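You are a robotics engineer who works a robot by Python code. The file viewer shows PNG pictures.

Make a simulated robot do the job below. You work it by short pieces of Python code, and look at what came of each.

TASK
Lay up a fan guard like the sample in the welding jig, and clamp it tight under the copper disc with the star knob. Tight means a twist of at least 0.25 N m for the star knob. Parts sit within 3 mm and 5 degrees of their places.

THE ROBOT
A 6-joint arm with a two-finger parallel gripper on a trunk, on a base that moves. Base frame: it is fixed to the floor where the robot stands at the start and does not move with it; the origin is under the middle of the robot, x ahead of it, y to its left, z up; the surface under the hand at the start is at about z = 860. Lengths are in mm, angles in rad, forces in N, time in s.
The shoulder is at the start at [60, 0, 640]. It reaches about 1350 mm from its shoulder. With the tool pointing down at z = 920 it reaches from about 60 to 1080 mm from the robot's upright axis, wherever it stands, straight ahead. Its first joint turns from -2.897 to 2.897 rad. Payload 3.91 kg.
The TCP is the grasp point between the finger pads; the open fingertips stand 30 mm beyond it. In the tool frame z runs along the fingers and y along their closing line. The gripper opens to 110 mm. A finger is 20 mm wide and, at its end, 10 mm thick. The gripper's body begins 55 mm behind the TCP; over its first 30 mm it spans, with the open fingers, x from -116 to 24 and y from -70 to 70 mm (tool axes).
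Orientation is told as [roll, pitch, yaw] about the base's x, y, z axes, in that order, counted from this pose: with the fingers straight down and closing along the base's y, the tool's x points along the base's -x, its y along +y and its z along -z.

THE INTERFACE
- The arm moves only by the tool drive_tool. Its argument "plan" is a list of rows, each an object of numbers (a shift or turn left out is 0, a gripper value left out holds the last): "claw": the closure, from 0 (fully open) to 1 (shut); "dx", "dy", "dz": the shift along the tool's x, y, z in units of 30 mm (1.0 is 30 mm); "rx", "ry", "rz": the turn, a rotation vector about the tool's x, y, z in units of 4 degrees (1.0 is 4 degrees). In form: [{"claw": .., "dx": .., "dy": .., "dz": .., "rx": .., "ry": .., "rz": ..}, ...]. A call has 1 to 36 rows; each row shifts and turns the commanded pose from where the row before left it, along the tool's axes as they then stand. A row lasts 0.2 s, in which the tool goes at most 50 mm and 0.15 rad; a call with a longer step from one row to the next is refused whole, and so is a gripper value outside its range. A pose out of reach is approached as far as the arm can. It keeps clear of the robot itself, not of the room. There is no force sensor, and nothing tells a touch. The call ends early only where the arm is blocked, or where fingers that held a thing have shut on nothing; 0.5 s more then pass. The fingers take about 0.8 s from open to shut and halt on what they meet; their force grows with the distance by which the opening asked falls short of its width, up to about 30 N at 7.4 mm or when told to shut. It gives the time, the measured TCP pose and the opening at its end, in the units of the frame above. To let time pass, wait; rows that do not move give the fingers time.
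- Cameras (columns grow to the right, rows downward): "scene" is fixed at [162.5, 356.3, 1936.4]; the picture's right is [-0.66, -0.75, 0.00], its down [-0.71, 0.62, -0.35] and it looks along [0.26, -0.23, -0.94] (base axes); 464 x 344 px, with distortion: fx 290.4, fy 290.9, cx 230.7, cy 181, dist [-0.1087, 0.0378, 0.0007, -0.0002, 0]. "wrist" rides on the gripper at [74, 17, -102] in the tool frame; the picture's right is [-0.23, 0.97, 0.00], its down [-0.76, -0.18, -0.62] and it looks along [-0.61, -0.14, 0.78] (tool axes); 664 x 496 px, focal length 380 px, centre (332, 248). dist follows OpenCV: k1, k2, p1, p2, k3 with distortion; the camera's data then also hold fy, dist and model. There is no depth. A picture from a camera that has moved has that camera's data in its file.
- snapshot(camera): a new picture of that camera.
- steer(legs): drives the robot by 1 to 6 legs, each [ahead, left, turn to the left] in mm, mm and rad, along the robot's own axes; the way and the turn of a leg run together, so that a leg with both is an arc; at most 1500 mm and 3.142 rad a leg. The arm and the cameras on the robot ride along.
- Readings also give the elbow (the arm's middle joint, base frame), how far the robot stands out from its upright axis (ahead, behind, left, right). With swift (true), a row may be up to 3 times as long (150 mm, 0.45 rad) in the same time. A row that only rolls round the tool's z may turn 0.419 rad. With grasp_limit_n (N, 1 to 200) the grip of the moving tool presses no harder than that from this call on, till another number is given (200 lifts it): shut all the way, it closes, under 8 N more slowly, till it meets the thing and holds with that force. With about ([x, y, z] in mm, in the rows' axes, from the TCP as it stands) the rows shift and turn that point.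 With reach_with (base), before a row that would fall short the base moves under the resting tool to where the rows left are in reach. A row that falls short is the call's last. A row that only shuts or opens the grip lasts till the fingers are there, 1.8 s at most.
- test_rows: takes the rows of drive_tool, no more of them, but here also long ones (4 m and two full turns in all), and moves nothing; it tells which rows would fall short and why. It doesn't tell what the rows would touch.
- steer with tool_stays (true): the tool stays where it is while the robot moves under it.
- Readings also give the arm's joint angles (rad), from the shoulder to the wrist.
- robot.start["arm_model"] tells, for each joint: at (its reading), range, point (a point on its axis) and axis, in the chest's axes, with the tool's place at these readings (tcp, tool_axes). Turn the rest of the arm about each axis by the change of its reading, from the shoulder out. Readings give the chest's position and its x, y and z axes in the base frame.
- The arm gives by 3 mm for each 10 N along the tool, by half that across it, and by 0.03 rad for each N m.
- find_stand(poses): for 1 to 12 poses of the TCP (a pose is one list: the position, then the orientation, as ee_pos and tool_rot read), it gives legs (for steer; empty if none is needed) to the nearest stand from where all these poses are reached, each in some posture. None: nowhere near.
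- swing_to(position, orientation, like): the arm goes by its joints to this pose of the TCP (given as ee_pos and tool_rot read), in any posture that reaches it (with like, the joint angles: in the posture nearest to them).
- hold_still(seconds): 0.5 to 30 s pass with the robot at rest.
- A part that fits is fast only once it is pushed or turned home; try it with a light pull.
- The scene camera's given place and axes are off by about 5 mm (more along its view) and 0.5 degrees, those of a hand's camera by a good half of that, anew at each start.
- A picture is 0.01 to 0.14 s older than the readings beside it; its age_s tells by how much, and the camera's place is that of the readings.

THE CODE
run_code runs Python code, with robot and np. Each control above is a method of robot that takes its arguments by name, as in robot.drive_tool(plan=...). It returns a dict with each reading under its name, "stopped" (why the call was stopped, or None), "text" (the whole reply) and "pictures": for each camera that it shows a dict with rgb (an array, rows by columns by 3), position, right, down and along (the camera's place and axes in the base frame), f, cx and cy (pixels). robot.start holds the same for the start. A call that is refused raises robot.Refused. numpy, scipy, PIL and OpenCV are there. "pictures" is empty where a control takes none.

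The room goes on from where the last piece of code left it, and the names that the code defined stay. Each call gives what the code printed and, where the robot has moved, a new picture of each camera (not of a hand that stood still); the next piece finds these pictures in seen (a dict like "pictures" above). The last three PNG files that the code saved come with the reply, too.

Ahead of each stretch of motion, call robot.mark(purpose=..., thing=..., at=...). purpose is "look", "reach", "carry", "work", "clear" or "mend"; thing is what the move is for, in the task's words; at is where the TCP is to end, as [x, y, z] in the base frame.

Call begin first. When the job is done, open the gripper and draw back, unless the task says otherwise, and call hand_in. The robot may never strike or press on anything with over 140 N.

Request:
begin()

```text
The code runs in /workdir/runs/start0.
clock: 0.0
ee_pos: [518.0, -292.5, 1231.9]
tool_rot: [0.001, 0.0, -0.001]
gripper_width: 110.0
joint angles: [0.571, -0.028, 0.0, 1.3, 0.002, 1.868, -0.571]
elbow: [84.7, -18.1, 1235.6]
robot x, y, heading: [-2.7, 0.6, 0.001]
stands out: [637.0, 305.0, 305.0, 362.0]
chest position: [60.5, 0.1, 639.6]
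chest axes: [[1.0, 0.0, -0.0025], [0.0, 1.0, 0.001], [0.0025, -0.001, 1.0]]
at 0 s; pictures: scene, wrist
```

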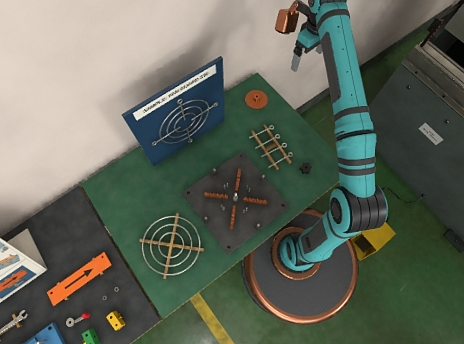

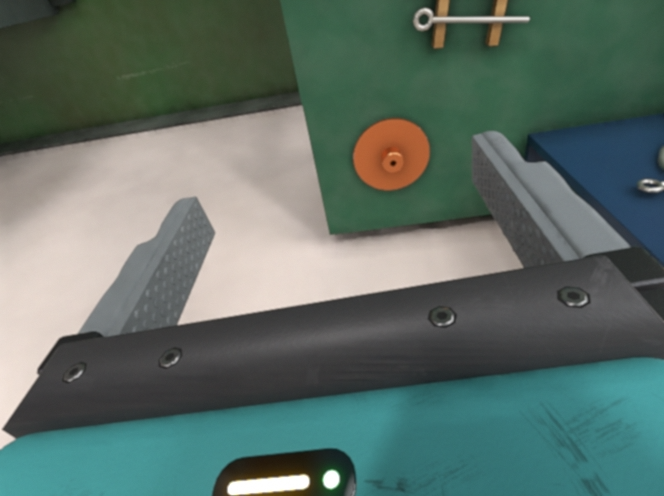

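```python
import numpy as np, cv2
from PIL import Image
S=robot.start
print({k:v for k,v in S.items() if k not in('pictures','text')})
for c,p in S['pictures'].items(): print(c,{k:v for k,v in p.items() if k!='rgb'})
def crop(img,x0,y0,x1,y1,s,name):
    im=Image.fromarray(np.asarray(img).astype(np.uint8)).crop((x0,y0,x1,y1)).resize((int((x1-x0)*s),int((y1-y0)*s)),Image.BICUBIC); im.save(name)
sc=S['pictures']['scene']['rgb']
crop(sc,110,50,340,300,4.5,'a.png')
crop(sc,115,50,235,170,8,'b.png')
```

```text
{'stopped': None, 'clock': 0.0, 'ee_pos': [518.0, -292.5, 1231.9], 'tool_rot': [0.001, 0.0, -0.001], 'gripper_width': 110.0, 'joint angles': [0.571, -0.028, 0.0, 1.3, 0.002, 1.868, -0.571], 'elbow': [84.7, -18.1, 1235.6], 'robot x, y, heading': [-2.7, 0.6, 0.001], 'stands out': [637.0, 305.0, 305.0, 362.0], 'chest position': [60.5, 0.1, 639.6], 'chest axes': [[1.0, 0.0, -0.0025], [0.0, 1.0, 0.001], [0.0025, -0.001, 1.0]], 'arm_model': {'at': [0.57072, -0.0281, 0.0, 1.30097, 0.00157, 1.86715, -0.57002], 'range': [[-2.86234, 2.86234], [-1.46608, 2.05949], [0.0, 0.0], [0.03491, 2.56563], [-2.86234, 2.86234], [-2.00713, 2.00713], [-3.00197, 3.00197]], 'point': [[-1.2, 0.5, -149.3], [-1.6, 0.6, 0.7], [-6.2, 3.5, 178.4], [21.8, -14.8, 594.6], [151.0, -97.8, 690.6], [450.1, -289.9, 800.7], [450.4, -289.9, 730.7]], 'axis': [[0.0025, -0.001, -1.0], [0.5403, 0.8415, 0.0005], [0.0, 0.0, 0.0], [0.5403, 0.8415, 0.0005], [0.8037, -0.5162, 0.296], [0.5399, 0.8418, 0.0021], [0.0045, -0.0004, -1.0]], 'slides': [False, False, False, False, False, False, False], 'tcp': [451.0, -289.9, 595.7], 'tool_axes': [[-1.0, 0.0003, -0.0045], [0.0003, 1.0, -0.0004], [0.0045, -0.0004, -1.0]]}}
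scene {'position': array([ 162.5,  356.3, 1936.4]), 'right': array([-0.6588, -0.7523,  0.    ]), 'down': array([-0.7051,  0.6175, -0.3486]), 'along': array([ 0.2622, -0.2297, -0.9373]), 'f': 290.4, 'cx': 230.7, 'cy': 181.0, 'fy': 290.9, 'dist': array([-0.1087,  0.0378,  0.0007, -0.0002,  0.    ]), 'model': 'radial', 'age_s': 0.094}
wrist {'position': array([ 444. , -275.7, 1334.8]), 'right': array([ 2.277e-01,  9.738e-01, -1.000e-04]), 'down': array([ 0.7618, -0.1781,  0.6228]), 'along': array([ 0.6064, -0.1419, -0.7823]), 'f': 380.4, 'cx': 332.0, 'cy': 248.0, 'age_s': 0.022}
at 0 s; pictures: a.png, b.png
```

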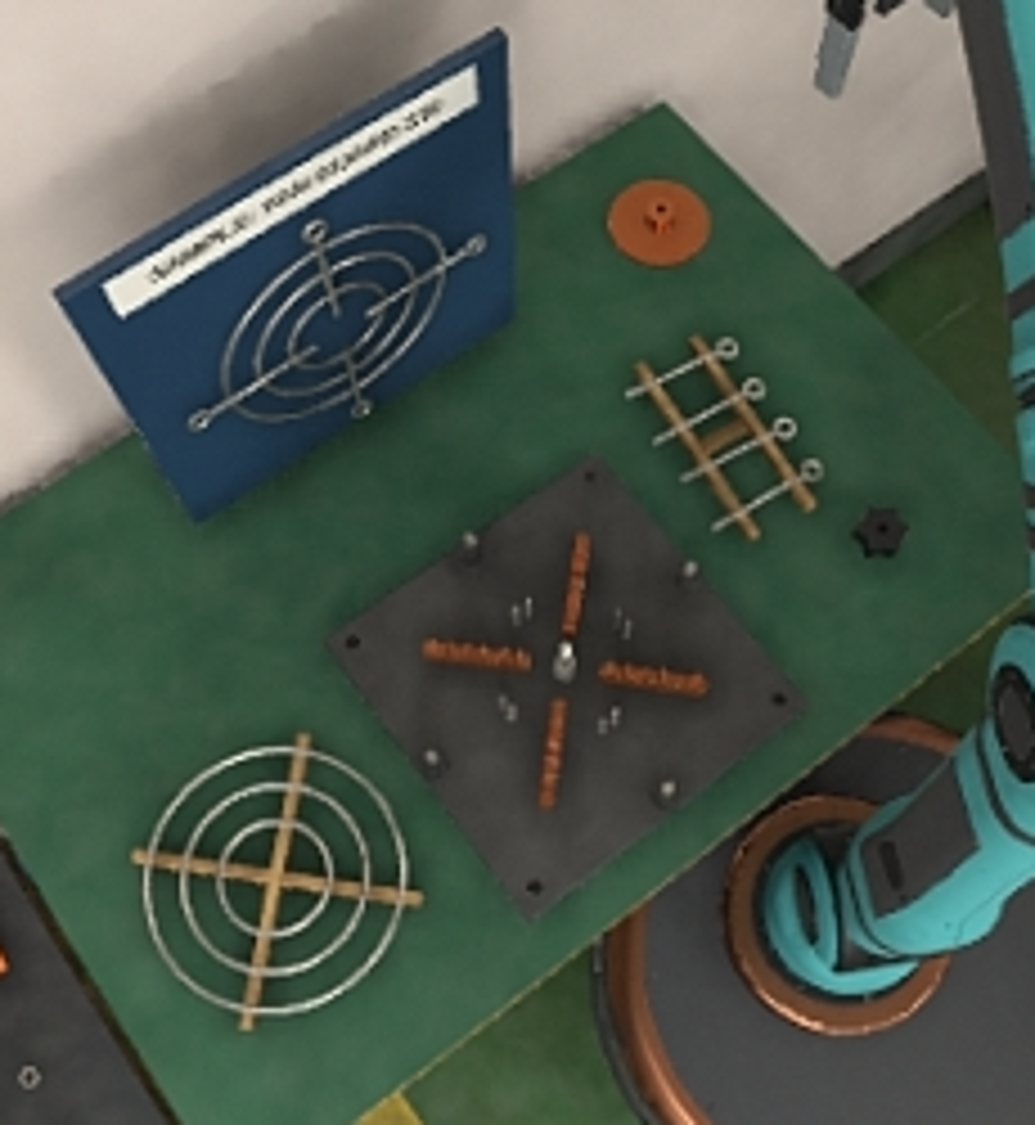

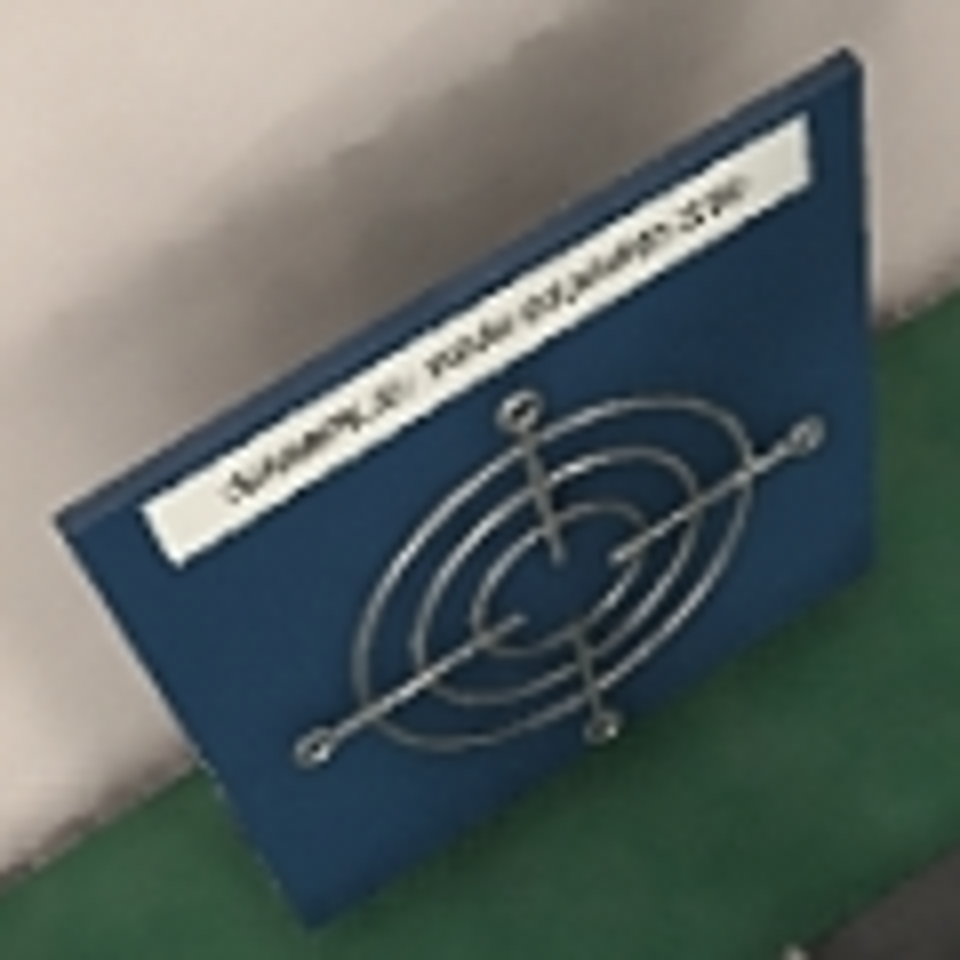

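```python
from scipy.spatial.transform import Rotation as Rot
from PIL import ImageDraw
def camR(p): return np.array([p['right'],p['down'],p['along']],float)
def proj(p,P):
    P=np.asarray(P,float); q=(P-np.asarray(p['position']))@camR(p).T
    x=q[...,0]/q[...,2]; y=q[...,1]/q[...,2]
    if p.get('dist') is not None:
        k1,k2,p1,p2,k3=p['dist']; r2=x*x+y*y; g=1+k1*r2+k2*r2**2+k3*r2**3
        x,y=x*g+2*p1*x*y+p2*(r2+2*x*x), y*g+p1*(r2+2*y*y)+2*p2*x*y
    return np.stack([p['f']*x+p['cx'],p.get('fy',p['f'])*y+p['cy']],-1)
def ray(p,u,v):
    K=np.array([[p['f'],0,p['cx']],[0,p.get('fy',p['f']),p['cy']],[0,0,1]])
    d=p.get('dist'); d=np.zeros(5) if d is None else np.asarray(d,float)
    x,y=cv2.undistortPoints(np.array([[[u,v]]],float),K,d)[0,0]
    r=np.array([x,y,1])@camR(p); return r/np.linalg.norm(r)
def onz(p,u,v,z):
    r=ray(p,u,v); o=np.asarray(p['position']); return o+r*(z-o[2])/r[2]
def top(p,x0,x1,y0,y1,z,s,name,grid=50,marks=[]):
    # up = +x, right = -y
    W=int((y1-y0)*s);H=int((x1-x0)*s)
    Y,X=np.meshgrid(y1-np.arange(W)/s,x1-np.arange(H)/s)
    uv=proj(p,np.stack([X,Y,np.full_like(X,z)],-1)).astype(np.float32)
    im=cv2.remap(np.asarray(p['rgb']).astype(np.uint8),uv[...,0],uv[...,1],cv2.INTER_CUBIC)
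    I=Image.fromarray(im);d=ImageDraw.Draw(I)
    if grid:
      for x in np.arange(np.ceil(x0/grid)*grid,x1,grid):
        d.text((2,(x1-x)*s),str(int(x)),fill=(255,255,0))
        for y in np.arange(np.ceil(y0/grid)*grid,y1,grid):
            a,b=(y1-y)*s,(x1-x)*s
            d.line([a-3,b,a+3,b],fill=(255,255,0));d.line([a,b-3,a,b+3],fill=(255,255,0))
      for y in np.arange(np.ceil(y0/grid)*grid,y1,grid): d.text(((y1-y)*s,2),str(int(y)),fill=(255,255,0))
    for m in marks:
        a,b=(y1-m[1])*s,(x1-m[0])*s; r=m[2]*s if len(m)>2 else 2
        d.ellipse([a-r,b-r,a+r,b+r],outline=(255,0,255))
    I.save(name); return im
P0=S['pictures']['scene']; W0=S['pictures']['wrist']
top(P0,130,700,-350,480,870,1.5,'a.png')
top(W0,300,700,-400,0,870,2.5,'b.png')
```

```text
at 0 s; pictures: a.png, b.png
```

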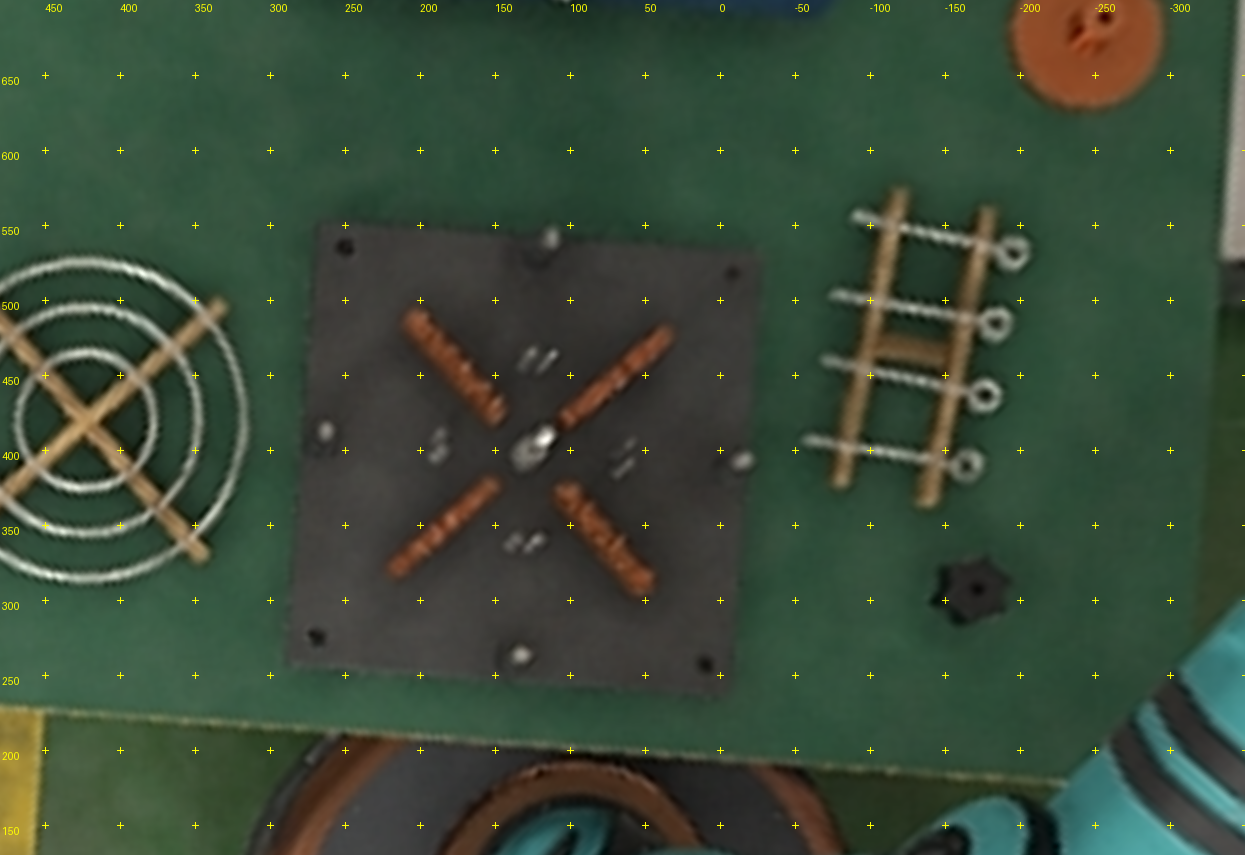

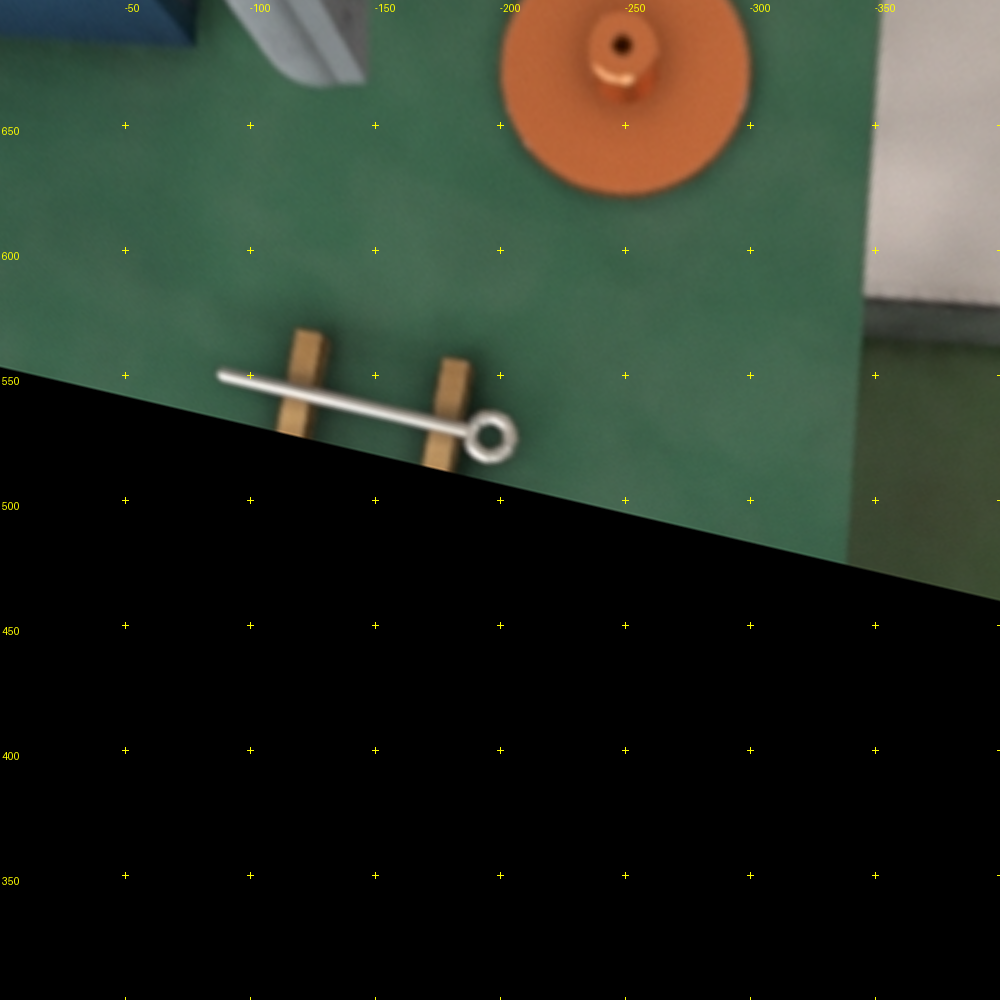

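```python
R0=np.diag([-1.,1,-1])
def Rof(rpy): return Rot.from_euler('xyz',rpy).as_matrix()@R0
def Ryaw(deg): return Rof([0,0,np.radians(deg)])
last=S; log=[]; shots={}
def keep(name,r):
    shots[name]=dict(pics=r['pictures'],pos=np.array(r['ee_pos']),rot=np.array(r['tool_rot']),w=r['gripper_width'],q=r['joint angles'])
keep('start',S)
def show(r): print('t',r['clock'],'pos',r['ee_pos'],'rot',r['tool_rot'],'yaw %.2f'%np.degrees(r['tool_rot'][2]),'w',r['gripper_width'],'stop',r['stopped'],'q',r['joint angles'])
def claw(w): return float(np.clip(1-w/110.,0,1))
def rows_from(poses,p,R):
    rows=[]
    for (pn,Rn,c) in poses:
        d=R.T@(pn-p)/30; rv=np.degrees(Rot.from_matrix(R.T@Rn).as_rotvec())/4
        row=dict(dx=float(d[0]),dy=float(d[1]),dz=float(d[2]),rx=float(rv[0]),ry=float(rv[1]),rz=float(rv[2]))
        if c is not None: row['claw']=c
        rows.append(row); p,R=pn,Rn
    return rows
def path(wps,start,v=42,wv=0.135,blend=40,acc=14,vend=None):
    # wps: [x,y,z,roll,pitch,yaw(deg)], polyline with rounded corners; steps per row with ramps
    pts=[np.array(start,float)]+[np.array(w,float) for w in wps]
    dense=[pts[0]]
    for i in range(1,len(pts)):
        if i<len(pts)-1:
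            a,b,c=pts[i-1],pts[i],pts[i+1]
            la=np.linalg.norm((b-a)[:3]);lc=np.linalg.norm((c-b)[:3])
            s=b+(a-b)*min(.5,blend/max(la,1e-6)); e=b+(c-b)*min(.5,blend/max(lc,1e-6))
            dense+=list(np.linspace(dense[-1],s,60)[1:])
            dense+=[(1-t)**2*s+2*t*(1-t)*b+t*t*e for t in np.linspace(0,1,40)[1:]]
        else: dense+=list(np.linspace(dense[-1],pts[i],60)[1:])
    D=np.array(dense); dd=np.diff(D,axis=0)
    ds=np.maximum(np.linalg.norm(dd[:,:3],axis=1),np.radians(np.linalg.norm(dd[:,3:],axis=1))*v/wv)+1e-9
    s=np.r_[0,np.cumsum(ds)];L=s[-1]
    dec=vend or acc
    n=1
    while True:
        k=np.arange(n); st=np.minimum(np.minimum((k+.6)*acc,(n-k-.4)*dec),v)
        if st.sum()>=L: break
        n+=1
    u=np.cumsum(st)/st.sum()*L
    return np.array([[np.interp(x,s,D[:,j]) for j in range(6)] for x in u])
cmd=np.r_[S['ee_pos'],np.degrees(S['tool_rot'])]
def meas():
    m=np.r_[last['ee_pos'],np.degrees(last['tool_rot'])]
    m[5]+=360*np.round((cmd[5]-m[5])/360); return m
def W(x,y,z,yaw): return [x,y,z,0,0,yaw]
def go(wps,name=None,width=None,wat=0,frm='meas',test=False,extra=[],kw={},**k):
    global last,cmd
    st=meas() if frm=='meas' else cmd.copy()
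    Q=path(wps,st,**k)
    i0=int(wat*(len(Q)-1))
    poses=[(q[:3],Rof(np.radians(q[3:])),claw(width) if (width is not None and i>=i0) else None) for i,q in enumerate(Q)]
    rows=rows_from(poses,st[:3],Rof(np.radians(st[3:])))+list(extra)
    if test: print(len(rows),robot.test_rows(plan=rows)['text']); return
    r=robot.drive_tool(plan=rows,**kw); last=r; cmd=Q[-1].copy(); print(len(rows),'rows'); show(r)
    if name: keep(name,r)
    return r
go([W(400,0,1080,90)],test=True)
robot.mark(purpose='reach',thing='small ring',at=[420,422,915])
r=go([W(400,0,1080,90)],'j1')
print(r['text'])
crop(r['pictures']['wrist']['rgb'],0,0,664,400,2,'a.png')
```

```text
15 every row is in reach
15 rows
t 3.8 pos [397.0, 0.9, 1079.2] rot [0.003, -0.001, 1.569] yaw 89.90 w 110.0 stop None q [-0.003, -0.431, 0.0, 1.925, 0.002, 1.649, -1.566]
clock: 3.8
ee_pos: [397.0, 0.9, 1079.2]
tool_rot: [0.003, -0.001, 1.569]
gripper_width: 110.0
joint angles: [-0.003, -0.431, 0.0, 1.925, 0.002, 1.649, -1.566]
elbow: [-148.4, -1.7, 1201.1]
joints allow a turn about the tool's z of: [4.538, -1.396]
robot x, y, heading: [-2.7, 0.6, 0.001]
stands out: [467.0, 305.0, 305.0, 305.0]
chest position: [60.7, -0.7, 639.4]
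chest axes: [[1.0, 0.0, -0.0009], [0.0, 1.0, 0.0], [0.0009, 0.0, 1.0]]
Traceback (most recent call last):
  File "code3", line 62, in <module>
    crop(r['pictures']['wrist']['rgb'],0,0,664,400,2,'a.png')
         ~~~~~~~~~~~~~^^^^^^^^^
KeyError: 'wrist'
at 4 s; pictures: scene, wrist
```

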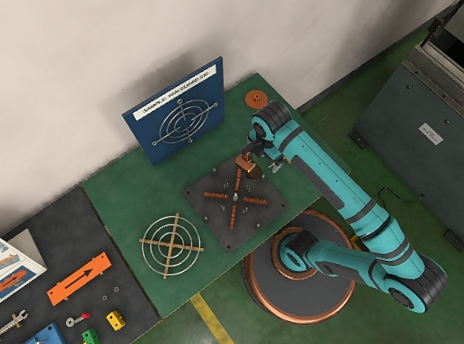

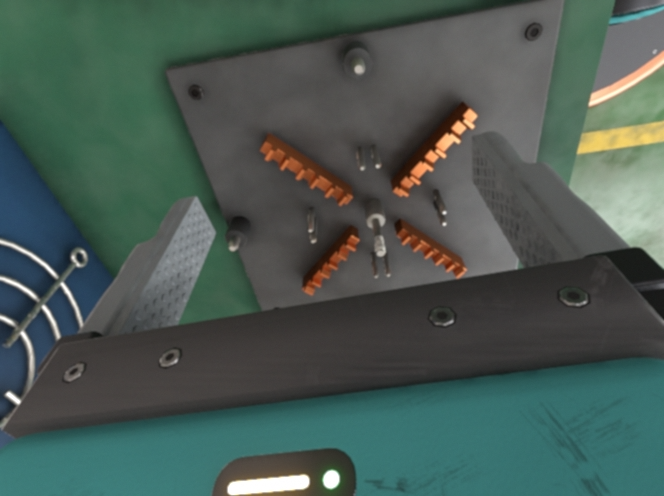

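```python
def keep(name,r=None):
    r=robot.snapshot(camera='wrist'); r2=robot.snapshot(camera='scene')
    shots[name]=dict(pics={'wrist':r['pictures']['wrist'],'scene':r2['pictures']['scene']},pos=np.array(last['ee_pos']),rot=np.array(last['tool_rot']),w=last['gripper_width'],q=last['joint angles'])
keep('j1')
def wp(n): return shots[n]['pics']['wrist']
def sp(n): return shots[n]['pics']['scene']
print({k:v for k,v in wp('j1').items() if k!='rgb'})
def zoom(p,x0,y0,x1,y1,s,name,pts=[],step=10,lines=[]):
    img=np.asarray(p['rgb'] if isinstance(p,dict) else p).astype(np.uint8)
    M=np.array([[s,0,-x0*s],[0,s,-y0*s]],float)   # pixel centre (u,v) -> ((u-x0)*s,(v-y0)*s)
    im=cv2.warpAffine(img,M,(int((x1-x0)*s),int((y1-y0)*s)),flags=cv2.INTER_CUBIC)
    I=Image.fromarray(im);d=ImageDraw.Draw(I)
    for u,v in pts:
        a,b=(u-x0)*s,(v-y0)*s; d.line([a-4,b,a+4,b],fill=(0,255,255));d.line([a,b-4,a,b+4],fill=(0,255,255))
    for L in lines:
        d.line([((u-x0)*s,(v-y0)*s) for u,v in L],fill=(255,0,255))
    I.save(name)
zoom(wp('j1'),210,30,500,310,4,'a.png')
zoom(wp('j1'),0,200,130,450,4,'b.png')
```

```text
{'position': array([ 380.9,  -72.9, 1183.3]), 'right': array([-0.974 ,  0.2266,  0.0028]), 'down': array([0.179 , 0.7618, 0.6227]), 'along': array([ 0.139 ,  0.607 , -0.7825]), 'f': 380.4, 'cx': 332.0, 'cy': 248.0, 'age_s': 0.029}
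at 4 s; pictures: a.png, b.png
```

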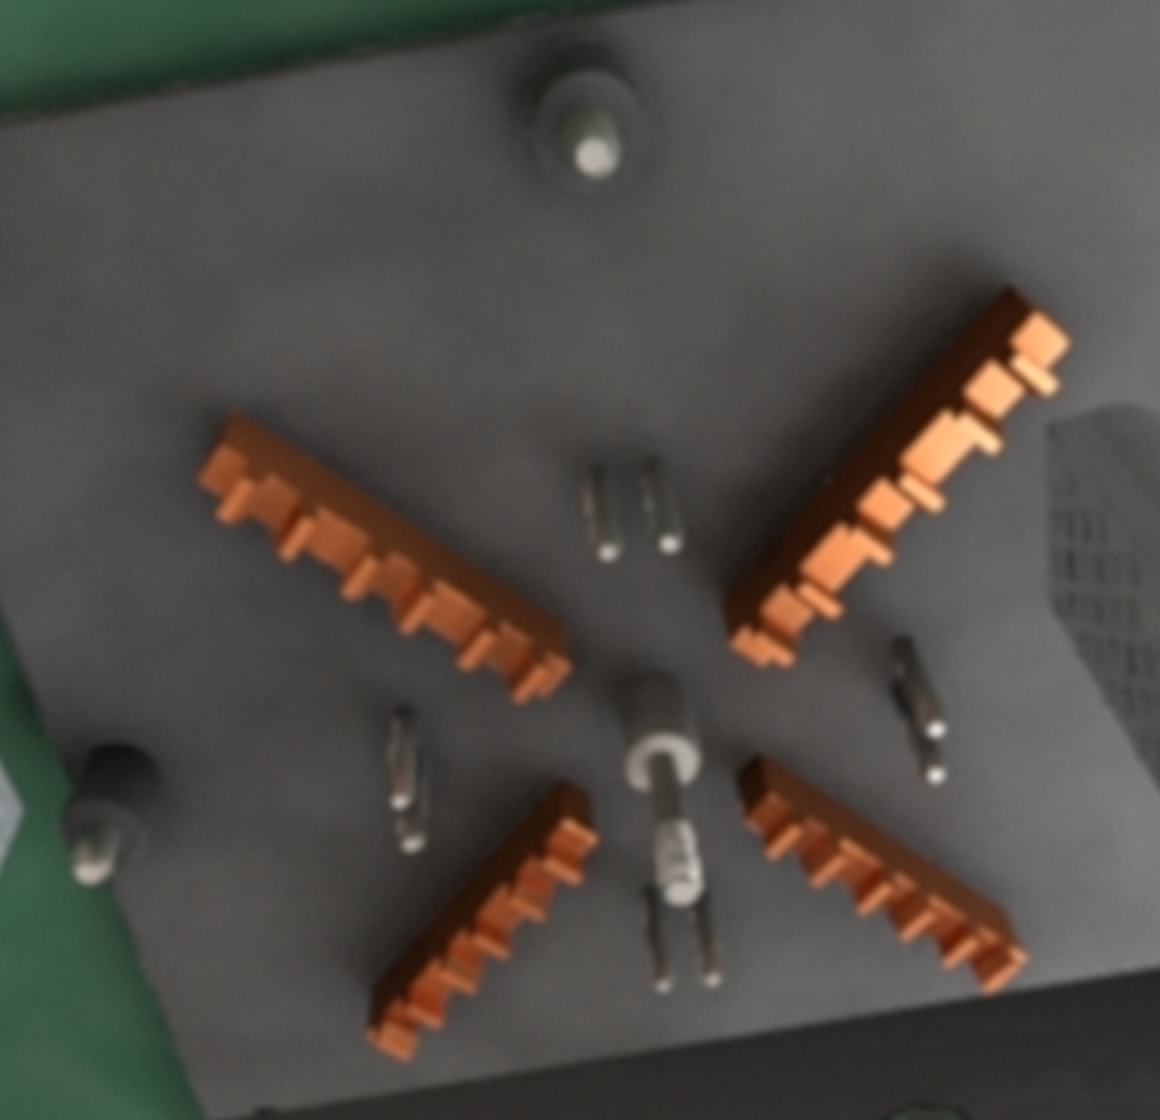

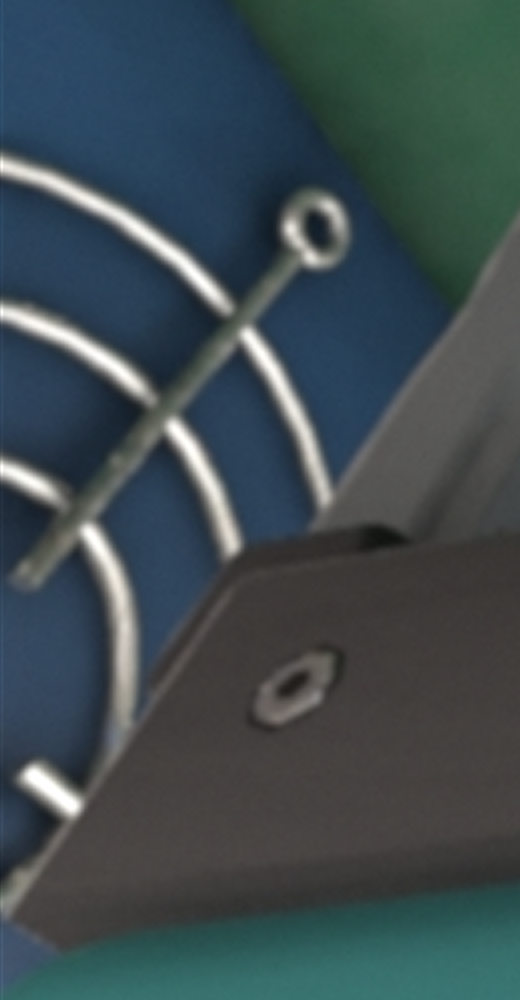

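```python
r=go([W(405,130,1050,95)],'j2')
r=go([W(420,350,1010,103)],'r1')
zoom(wp('j2'),130,0,560,300,3,'a.png')
zoom(wp('r1'),100,0,600,330,2.5,'b.png')
```

```text
6 rows
t 6.0 pos [406.1, 131.7, 1051.8] rot [0.0, 0.002, 1.659] yaw 95.05 w 110.0 stop None q [-0.363, -0.382, 0.0, 1.944, -0.002, 1.578, -1.295]
9 rows
t 8.5 pos [418.2, 349.6, 1010.1] rot [-0.003, 0.0, 1.798] yaw 103.02 w 110.0 stop None q [-0.775, -0.164, 0.0, 1.848, -0.002, 1.452, -1.023]
at 9 s; pictures: scene, wrist, a.png, b.png
```

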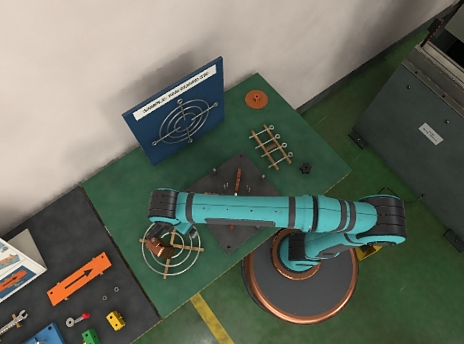

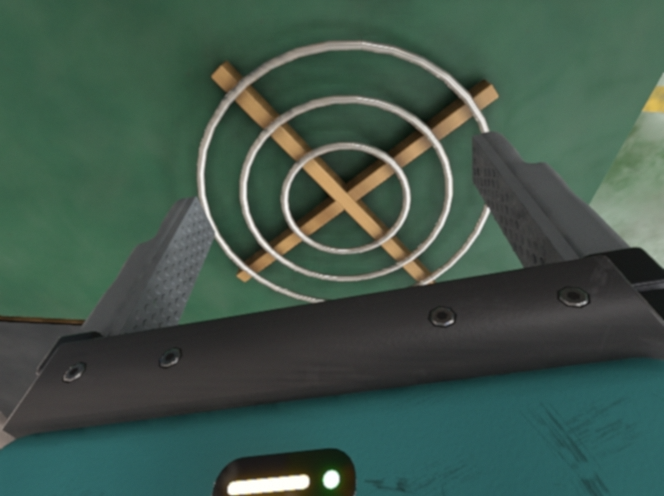

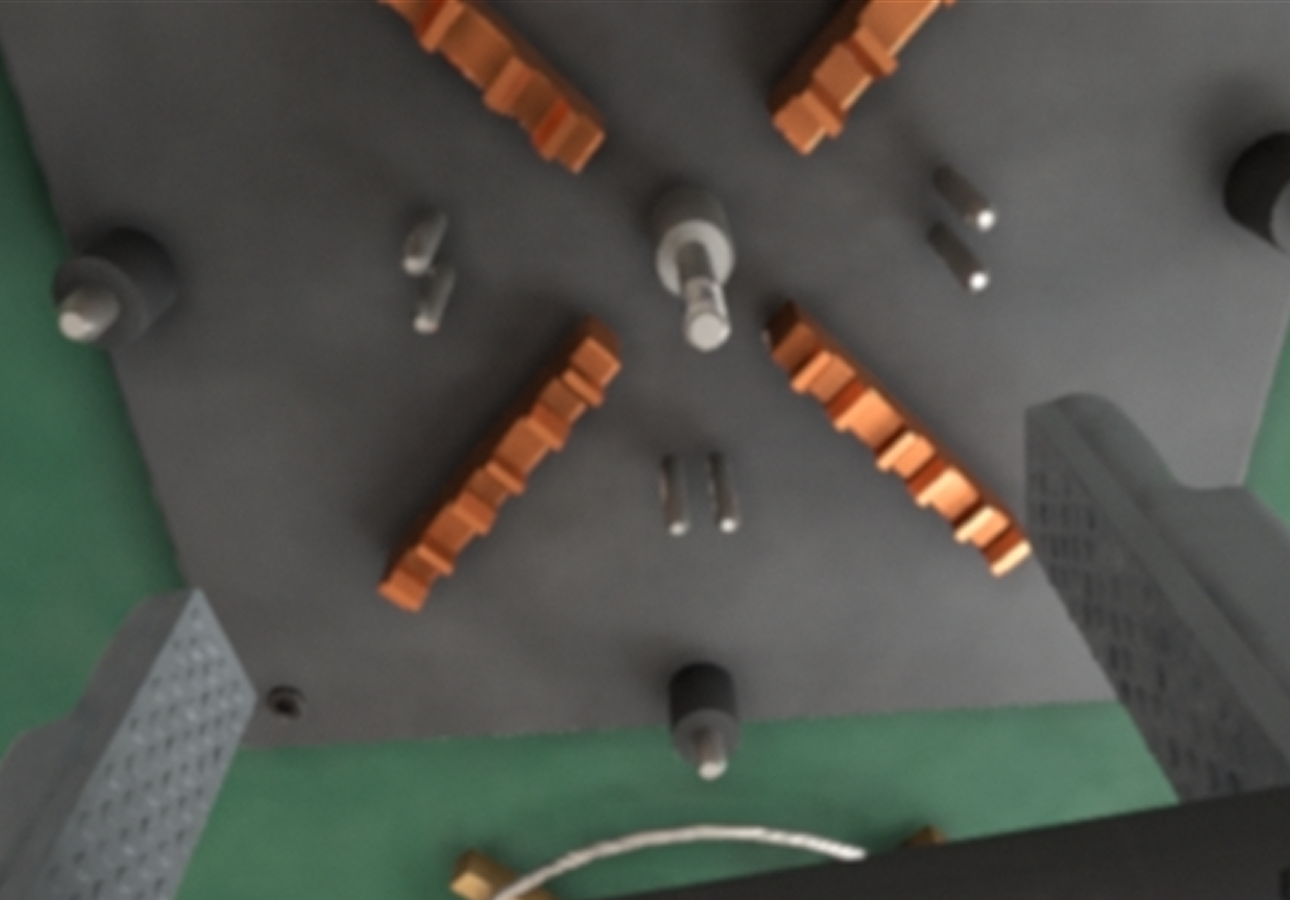

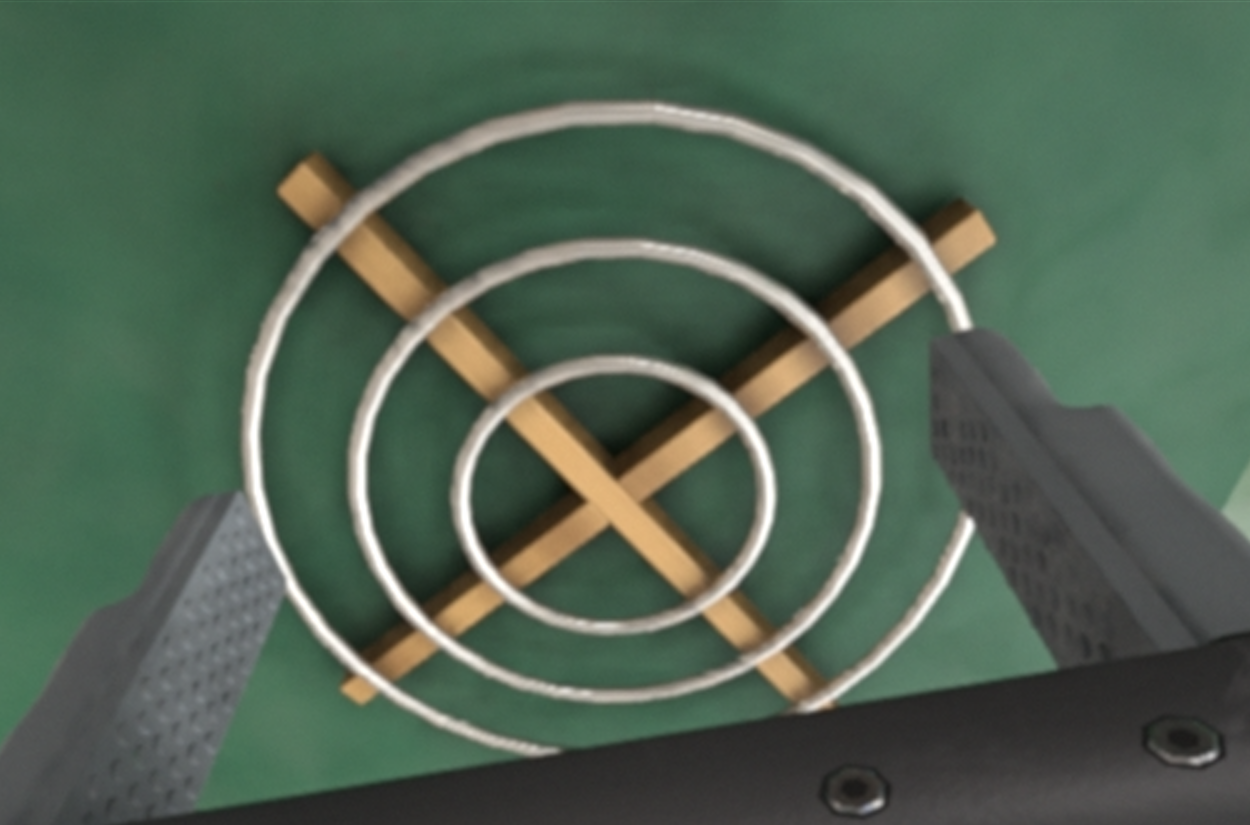

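```python
from scipy.optimize import least_squares
from scipy.ndimage import map_coordinates
def Z(s,o,*pts): return [(o[0]+a/s,o[1]+b/s) for a,b in pts]
obs=[]  # (shot,cam,key,(u,v),sigma)
def add(shot,cam,s,o,d,sig=0.5):
    for k,(a,b) in d.items(): obs.append((shot,cam,k,np.array([o[0]+a/s,o[1]+b/s]),sig))
# posts k=0:+x,1:+y,2:-x,3:-y ; pins ('pin',k,side) side=+1 is counter-clockwise
add('j1','wrist',4,(210,30),{('post',3):(596,156),('post',0):(90,868),('stud',):(680,890),('pin',3,1):(609,551),('pin',3,-1):(670,543),('pin',0,-1):(400,800),('pin',0,1):(412,843),('pin',2,1):(935,728),('pin',2,-1):(935,774),('pin',1,-1):(662,985),('pin',1,1):(711,979),('collar',):(663,763),('seat',3):(590,128),('seat',0):(104,829)})
add('j1','wrist',1,(0,0),{('screw',3):(196,92),('screw',2):(534,31)},0.8)
add('j2','wrist',3,(130,0),{('post',0):(78,324),('post',1):(711,768),('stud',):(707,331),('pin',0,-1):(414,264),('pin',0,1):(426,324),('pin',2,1):(986,217),('pin',2,-1):(978,280),('pin',1,-1):(678,527),('pin',1,1):(729,524),('collar',):(695,258),('screw',0):(285,702),('seat',0):(101,301),('seat',1):(707,735)})
add('start','scene',4.5,(109.5,49.5),{('screw',3):(590,476),('screw',0):(352,641),('screw',1):(534,887),('screw',2):(779,699),('post',0):(469,540),('post',3):(690,569),('post',2):(668,790),('post',1):(432,757)},0.4)
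def circ(c,r,z,a): return np.stack([c[0]+r*np.cos(a),c[1]+r*np.sin(a),np.full_like(a,z)],-1)
def ridge(p,curve,half,thr=120,maxw=14,minw=1.0):
    # centre of a bright, unsaturated wire across the projected curve
    img=np.asarray(p['rgb']).astype(float); g=img[...,2]
    uv=curve; t=np.gradient(uv,axis=0); t/=np.linalg.norm(t,axis=1)[:,None]; n=np.c_[-t[:,1],t[:,0]]
    s=np.arange(-half,half+.01,.2); out=[]
    for q,m in zip(uv,n):
        pts=q+s[:,None]*m
        if pts.min()<0 or pts[:,0].max()>g.shape[1]-1 or pts[:,1].max()>g.shape[0]-1: continue
        pr=map_coordinates(g,[pts[:,1],pts[:,0]],order=1); i=pr.argmax()
        bg=max(pr[0],pr[-1])
        if pr[i]<thr or bg>100 or abs(pr[0]-pr[-1])>25: continue
        lv=bg+0.3*(pr[i]-bg); a=i;b=i
        while a>0 and pr[a]>lv:a-=1
        while b<len(s)-1 and pr[b]>lv:b+=1
        w=s[b]-s[a]
        if minw<w<maxw: out.append(np.r_[q+m*(s[a]+s[b])/2,w])
    return np.array(out)
A=np.linspace(0,2*np.pi,72,endpoint=False)
for z in (870,880,890):
    print(z,[onz(wp('r1'),*u,z).round(1) for u in Z(2.5,(100,0),(462,495),(766,495),(615,363),(612,627))])
```

```text
870 [array([455.2, 418.5, 870. ]), array([365.7, 418.4, 870. ]), array([411. , 377.6, 870. ]), array([410.1, 468.5, 870. ])]
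880 [array([453.7, 412.5, 880. ]), array([367.9, 412.4, 880. ]), array([411.3, 373.3, 880. ]), array([410.4, 460.4, 880. ])]
890 [array([452.2, 406.5, 890. ]), array([370.1, 406.4, 890. ]), array([411.7, 368.9, 890. ]), array([410.8, 452.3, 890. ])]
at 9 s; pictures: none, as the robot has not moved
```

```python
def fitcirc(p,uv,z):
    P=np.array([onz(p,u,v,z) for u,v in uv[:,:2]])
    f=lambda x:np.hypot(P[:,0]-x[0],P[:,1]-x[1])-x[2]
    s=least_squares(f,[P[:,0].mean(),P[:,1].mean(),60],loss='soft_l1',f_scale=.3); return s.x,np.std(s.fun)
robs=[]
for i,rr in enumerate((44,73,102)):
    c=np.array([410.8,417,rr])
    for it in range(2):
        uv=ridge(wp('r1'),proj(wp('r1'),circ(c,c[2],880,A)),9); c,e=fitcirc(wp('r1'),uv,880)
    print('wrist',c.round(2),e,len(uv),np.median(uv[:,2])); robs.append(('r1','wrist',i,uv))
    c=np.array([420,422,(45,75,105)[i]])
    for it in range(2):
        uv=ridge(P0,proj(P0,circ(c,c[2],870,A)),3,thr=90); c,e=fitcirc(P0,uv,870)
    print('scene',c.round(2),e,len(uv)); robs.append(('start','scene',i,uv))
uv=ridge(wp('j2'),proj(wp('j2'),circ([410.8,417],102,880,np.radians(np.arange(-130,-50,2.)))),9); print(len(uv)); robs.append(('j2','wrist',2,uv))
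zoom(wp('j2'),260,240,460,310,5,'a.png',pts=uv[:,:2],lines=[proj(wp('j2'),circ([410.8,417],102,880,A))])
zoom(wp('r1'),170,20,520,320,3,'b.png',pts=np.vstack([o[3][:,:2] for o in robs if o[0]=='r1']))
```

```text
wrist [410.6  417.1   43.63] 0.14126340346684416 60 6.699999999999976
scene [419.79 422.9   45.2 ] 0.557814387277712 62
wrist [410.51 417.25  72.75] 0.25224473683414267 67 6.5999999999999766
scene [419.93 423.    75.11] 0.3579975051895295 69
wrist [410.39 417.36 101.77] 0.27656997251432996 41 8.19999999999997
scene [420.11 423.2  105.36] 0.40873827266246304 70
28
at 9 s; pictures: a.png, b.png
```

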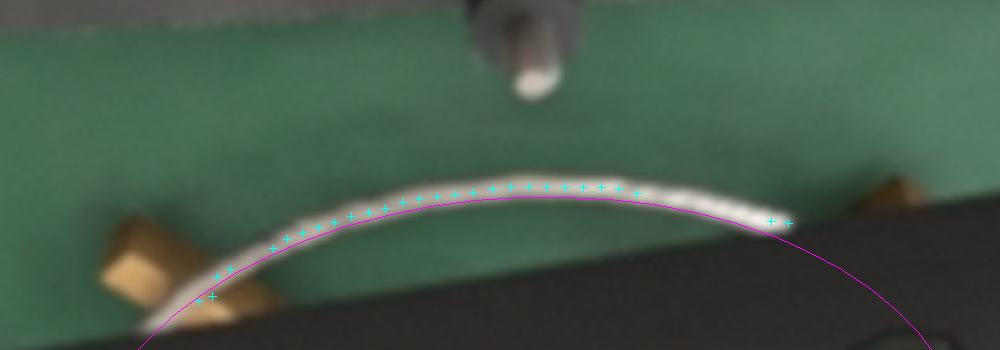

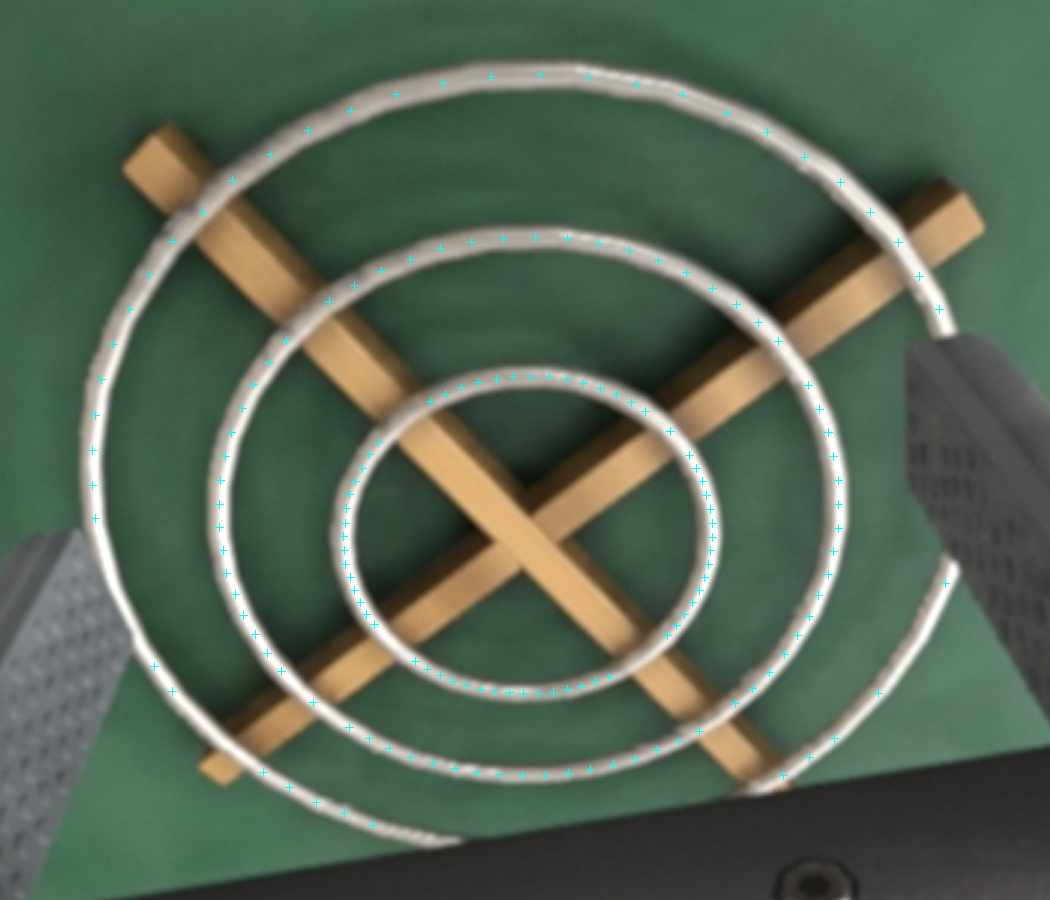

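```python
robs[-1]=('j2','wrist',2,robs[-1][3][robs[-1][3][:,0]>312])
add('start','wrist',1,(0,0),{('pt','eye1'):(424,19),('pt','hub'):(393,163)},0.8)
add('start','scene',4.5,(109.5,49.5),{('pt','eye1'):(727,348),('pt','hub'):(660,208)},0.5)
fing=[((10,-55,30),(196.3,196.3)),((-10,-55,30),(215.3,232.3)),((10,55,30),(472,136)),((-10,55,30),(472.7,182.7))]
Rt=Rof(shots['j1']['rot']); 
camT=np.mean([Rof(shots[n]['rot']).T@(wp(n)['position']-shots[n]['pos']) for n in shots],0); camRT=np.mean([camR(wp(n))@Rof(shots[n]['rot']) for n in shots],0)
print(camT,camRT,[ (Rof(shots[n]['rot']).T@(wp(n)['position']-shots[n]['pos'])).round(2) for n in shots])
par=dict(wt=np.zeros(3),wr=np.zeros(3),st=np.zeros(3),sr=np.zeros(3),jig=np.array([392,122,-4.]),post=np.array([137,905.]),seat=np.array([890.]),pin=np.array([60,7,900.]),stud=np.array([940.]),collar=np.array([890.]),screw=np.array([183,870.]),
  rc=np.array([410,417.]*3),rr=np.array([44,73,102.]),rz=np.array([880.]),fg=np.zeros(3),pt_eye1=np.array([525,-196,880.]),pt_hub=np.array([670,-250,890.]))
prior=dict(wt=2.,wr=0.004,st=4.,sr=0.006,fg=np.array([1.,.5,.7]))
def fix(p,cam,X,shot=None):
    q=dict(p); t,r=(X['wt'],X['wr']) if cam=='wrist' else (X['st'],X['sr'])
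    C=camR(p); U,_,V=np.linalg.svd(C); C=U@V
    pos=np.asarray(p['position'])+t@C; C=Rot.from_rotvec(r).as_matrix()@C
    if cam=='wrist' and shot and 'nt_'+shot in X:
        pos=pos+X['nt_'+shot]; C=Rot.from_rotvec(X['nr_'+shot]).as_matrix()@C
    q['position']=pos; q['right'],q['down'],q['along']=C; return q
def jp(X,r,ang,z,lat=0):
    a=np.radians(X['jig'][2]+ang); return np.array([X['jig'][0]+r*np.cos(a)-lat*np.sin(a),X['jig'][1]+r*np.sin(a)+lat*np.cos(a),z])
def point(X,k):
    if k[0]=='post': return jp(X,X['post'][0],90*k[1],X['post'][1])
    if k[0]=='seat': return jp(X,X['post'][0],90*k[1],X['seat'][0])
    if k[0]=='pin': return jp(X,X['pin'][0],90*k[1],X['pin'][2],k[2]*X['pin'][1])
    if k[0] in('stud','collar'): return jp(X,0,0,X[k[0]][0])
    if k[0]=='screw': return jp(X,X['screw'][0],45+90*k[1],X['screw'][1])
    return X['pt_'+k[1]]
toolcam0=dict(position=camT,right=camRT[0],down=camRT[1],along=camRT[2],f=380.4,cx=332.,cy=248.)
def rays(p,uv):
    K=np.array([[p['f'],0,p['cx']],[0,p.get('fy',p['f']),p['cy']],[0,0,1]]); d=p.get('dist'); d=np.zeros(5) if d is None else np.asarray(d,float)
    xy=cv2.undistortPoints(np.ascontiguousarray(np.asarray(uv,float)[:,None,:2]),K,d)[:,0]
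    return np.c_[xy,np.ones(len(xy))]@camR(p)
def ringres(p,uv,c,r,z):
    R=rays(p,uv); o=p['position']; P=o+R*((z-o[2])/R[:,2])[:,None]
    a=np.arctan2(P[:,1]-c[1],P[:,0]-c[0]); q=proj(p,circ(c,r,z,a)); t=proj(p,circ(c,r,z,a+1e-3))-q; t/=np.linalg.norm(t,axis=1)[:,None]
    e=uv[:,:2]-q; return e[:,0]*t[:,1]-e[:,1]*t[:,0]
def BA(verbose=True):
    global par
    for n in set(o[0] for o in obs+robs if o[1]=='wrist'):
        if 'nt_'+n not in par: par['nt_'+n]=np.zeros(3); par['nr_'+n]=np.zeros(3)
        prior['nt_'+n]=0.6; prior['nr_'+n]=0.0015
    keys=list(par); sz=np.cumsum([0]+[len(par[k]) for k in keys])
    un=lambda x:{k:x[sz[i]:sz[i+1]] for i,k in enumerate(keys)}
    def f(x):
        X=un(x); out=[]; cams={}
        def C(s,c):
            if (s,c) not in cams: cams[s,c]=fix(shots[s]['pics'][c],c,X,s)
            return cams[s,c]
        for s,c,k,uv,sg in obs: out.append((proj(C(s,c),point(X,k))-uv)/sg)
        for s,c,i,uv in robs: out.append(ringres(C(s,c),uv,X['rc'][2*i:2*i+2],X['rr'][i],X['rz'][0])/(0.8 if c=='wrist' else 0.35))
        tc=fix(toolcam0,'wrist',X)
        for P,uv in fing: P=np.array(P,float); out.append((proj(tc,P+np.sign(P)*X['fg'])-uv)/1.0)
        for k,sg in prior.items(): out.append(X[k]/sg)
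        return np.concatenate(out)
    s=least_squares(f,np.concatenate([par[k] for k in keys]),x_scale='jac',loss='soft_l1',f_scale=2)
    par=un(s.x); sd=un(np.sqrt(np.diag(np.linalg.pinv(s.jac.T@s.jac))))
    if verbose:
        for k in keys:
            if k[:3]!='nr_': print(k,par[k].round(4 if k in('wr','sr') else 2),'+-',sd[k].round(4 if k in('wr','sr') else 2))
        e=s.fun[:2*len(obs)].reshape(-1,2); print('rms',np.sqrt((e**2).mean()),[(o[0],o[1],o[2],x.round(1)) for o,x in zip(obs,e) if np.abs(x).max()>2])
BA()
```

```text
[  74.52281507   16.45496586 -102.90187775] [[-2.26783909e-01  9.73973163e-01  9.60825666e-04]
 [-7.61945611e-01 -1.76840095e-01 -6.23035240e-01]
 [-6.06623015e-01 -1.42044138e-01  7.82191781e-01]] [array([  74.02,   16.83, -102.88]), array([  73.72,   16.28, -104.13]), array([  75.25,   16.47, -102.65]), array([  75.1 ,   16.24, -101.95])]
wt [ 2.21  1.04 -0.88] +- [0.45 0.55 1.24]
wr [-0.004   0.0084  0.0003] +- [0.0019 0.0025 0.0019]
st [ 1.71 -0.17 -0.  ] +- [3.35 3.32 2.74]
sr [ 0.0049 -0.0045  0.0012] +- [0.003  0.0031 0.0023]
jig [387.33 129.06  -4.05] +- [0.54 0.82 0.14]
post [134.89 905.18] +- [0.49 1.64]
seat [889.78] +- [1.7]
pin [ 59.73   6.24 903.04] +- [0.24 0.11 1.64]
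stud [940.03] +- [1.61]
collar [893.11] +- [1.79]
screw [183.97 868.03] +- [0.68 1.82]
rc [410.27 420.75 410.32 420.84 410.33 421.03] +- [0.74 1.2  0.74 1.2  0.75 1.2 ]
rr [ 44.83  74.71 104.61] +- [0.17 0.27 0.37]
rz [874.36] +- [1.63]
fg [-0.41 -0.24  0.16] +- [0.24 0.43 0.68]
pt_eye1 [ 524.07 -195.85  869.05] +- [1.62 1.27 4.87]
pt_hub [ 675.26 -250.73  880.38] +- [3.13 1.53 5.66]
nt_j1 [ 0.45  0.05 -0.16] +- [0.53 0.53 0.5 ]
nt_j2 [-0.07 -0.18 -0.08] +- [0.47 0.46 0.48]
nt_r1 [-0.27  0.17  0.25] +- [0.55 0.56 0.53]
nt_start [-0.06 -0.01 -0.01] +- [0.59 0.6  0.6 ]
rms 0.5717297897689292 [('j1', 'wrist', ('seat', 3), array([0.1, 2. ]))]
at 9 s; pictures: none, as the robot has not moved
```

```python
def wc(n): return fix(wp(n),'wrist',par,n)
def scn(n): return fix(sp(n),'scene',par)
def toolcam(n):
    q=fix(toolcam0,'wrist',par); q['rgb']=wp(n)['rgb']; return q
for u in Z(2.5,(100,0),(294,178),(987,225),(351,696)):
    P=onz(wc('r1'),*u,872); print(P.round(1),np.degrees(np.arctan2(P[1]-420.8,P[0]-410.3)).round(1))
robot.mark(purpose='reach',thing='small ring',at=[410.3,420.8,897])
r=go([W(410.3,420.8,945,97),W(410.3,420.8,897,97)],'g1',blend=25,vend=8)
def tring(n,c,r,z,half=14,show_=True,name='a.png',AA=A):
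    tc=toolcam(n); c=np.array([c[0],c[1],r],float)
    for it in range(3):
        uv=ridge(tc,proj(tc,circ(c,r,z,AA)),half,maxw=18,minw=4)
        s=least_squares(lambda x:ringres(tc,uv,x[:2],r,x[2]),[c[0],c[1],z],loss='soft_l1',f_scale=.5); c[:2]=s.x[:2]; z=s.x[2]
    print('ring r',round(r,1),'in tool',s.x.round(2),'rms',np.std(s.fun).round(2),len(uv))
    if show_: zoom(tc,0,0,664,360,2,name,pts=uv[:,:2],lines=[proj(tc,circ(c,r,z,np.linspace(0,2*np.pi,100)))])
    return s.x,uv
for i in (2,1,0): x,uv=tring('g1',[0,0],par['rr'][i],23); robs.append(('g1','wrist',i,uv))
```

```text
[487.7 330.5 872. ] -49.4
[321.1 341.7 872. ] -138.4
[500.4 498.1 872. ] 40.6
8 rows
t 10.5 pos [409.8, 420.6, 897.0] rot [-0.001, -0.001, 1.695] yaw 97.12 w 110.0 stop None q [-0.878, -0.058, 0.0, 1.953, -0.002, 1.243, -0.817]
ring r 104.6 in tool [ 0.21  0.28 22.42] rms 0.38 11
ring r 74.7 in tool [-0.05  0.32 22.21] rms 0.52 19
ring r 44.8 in tool [ 0.07  0.05 22.54] rms 0.42 65
at 11 s; pictures: scene, wrist, a.png
```

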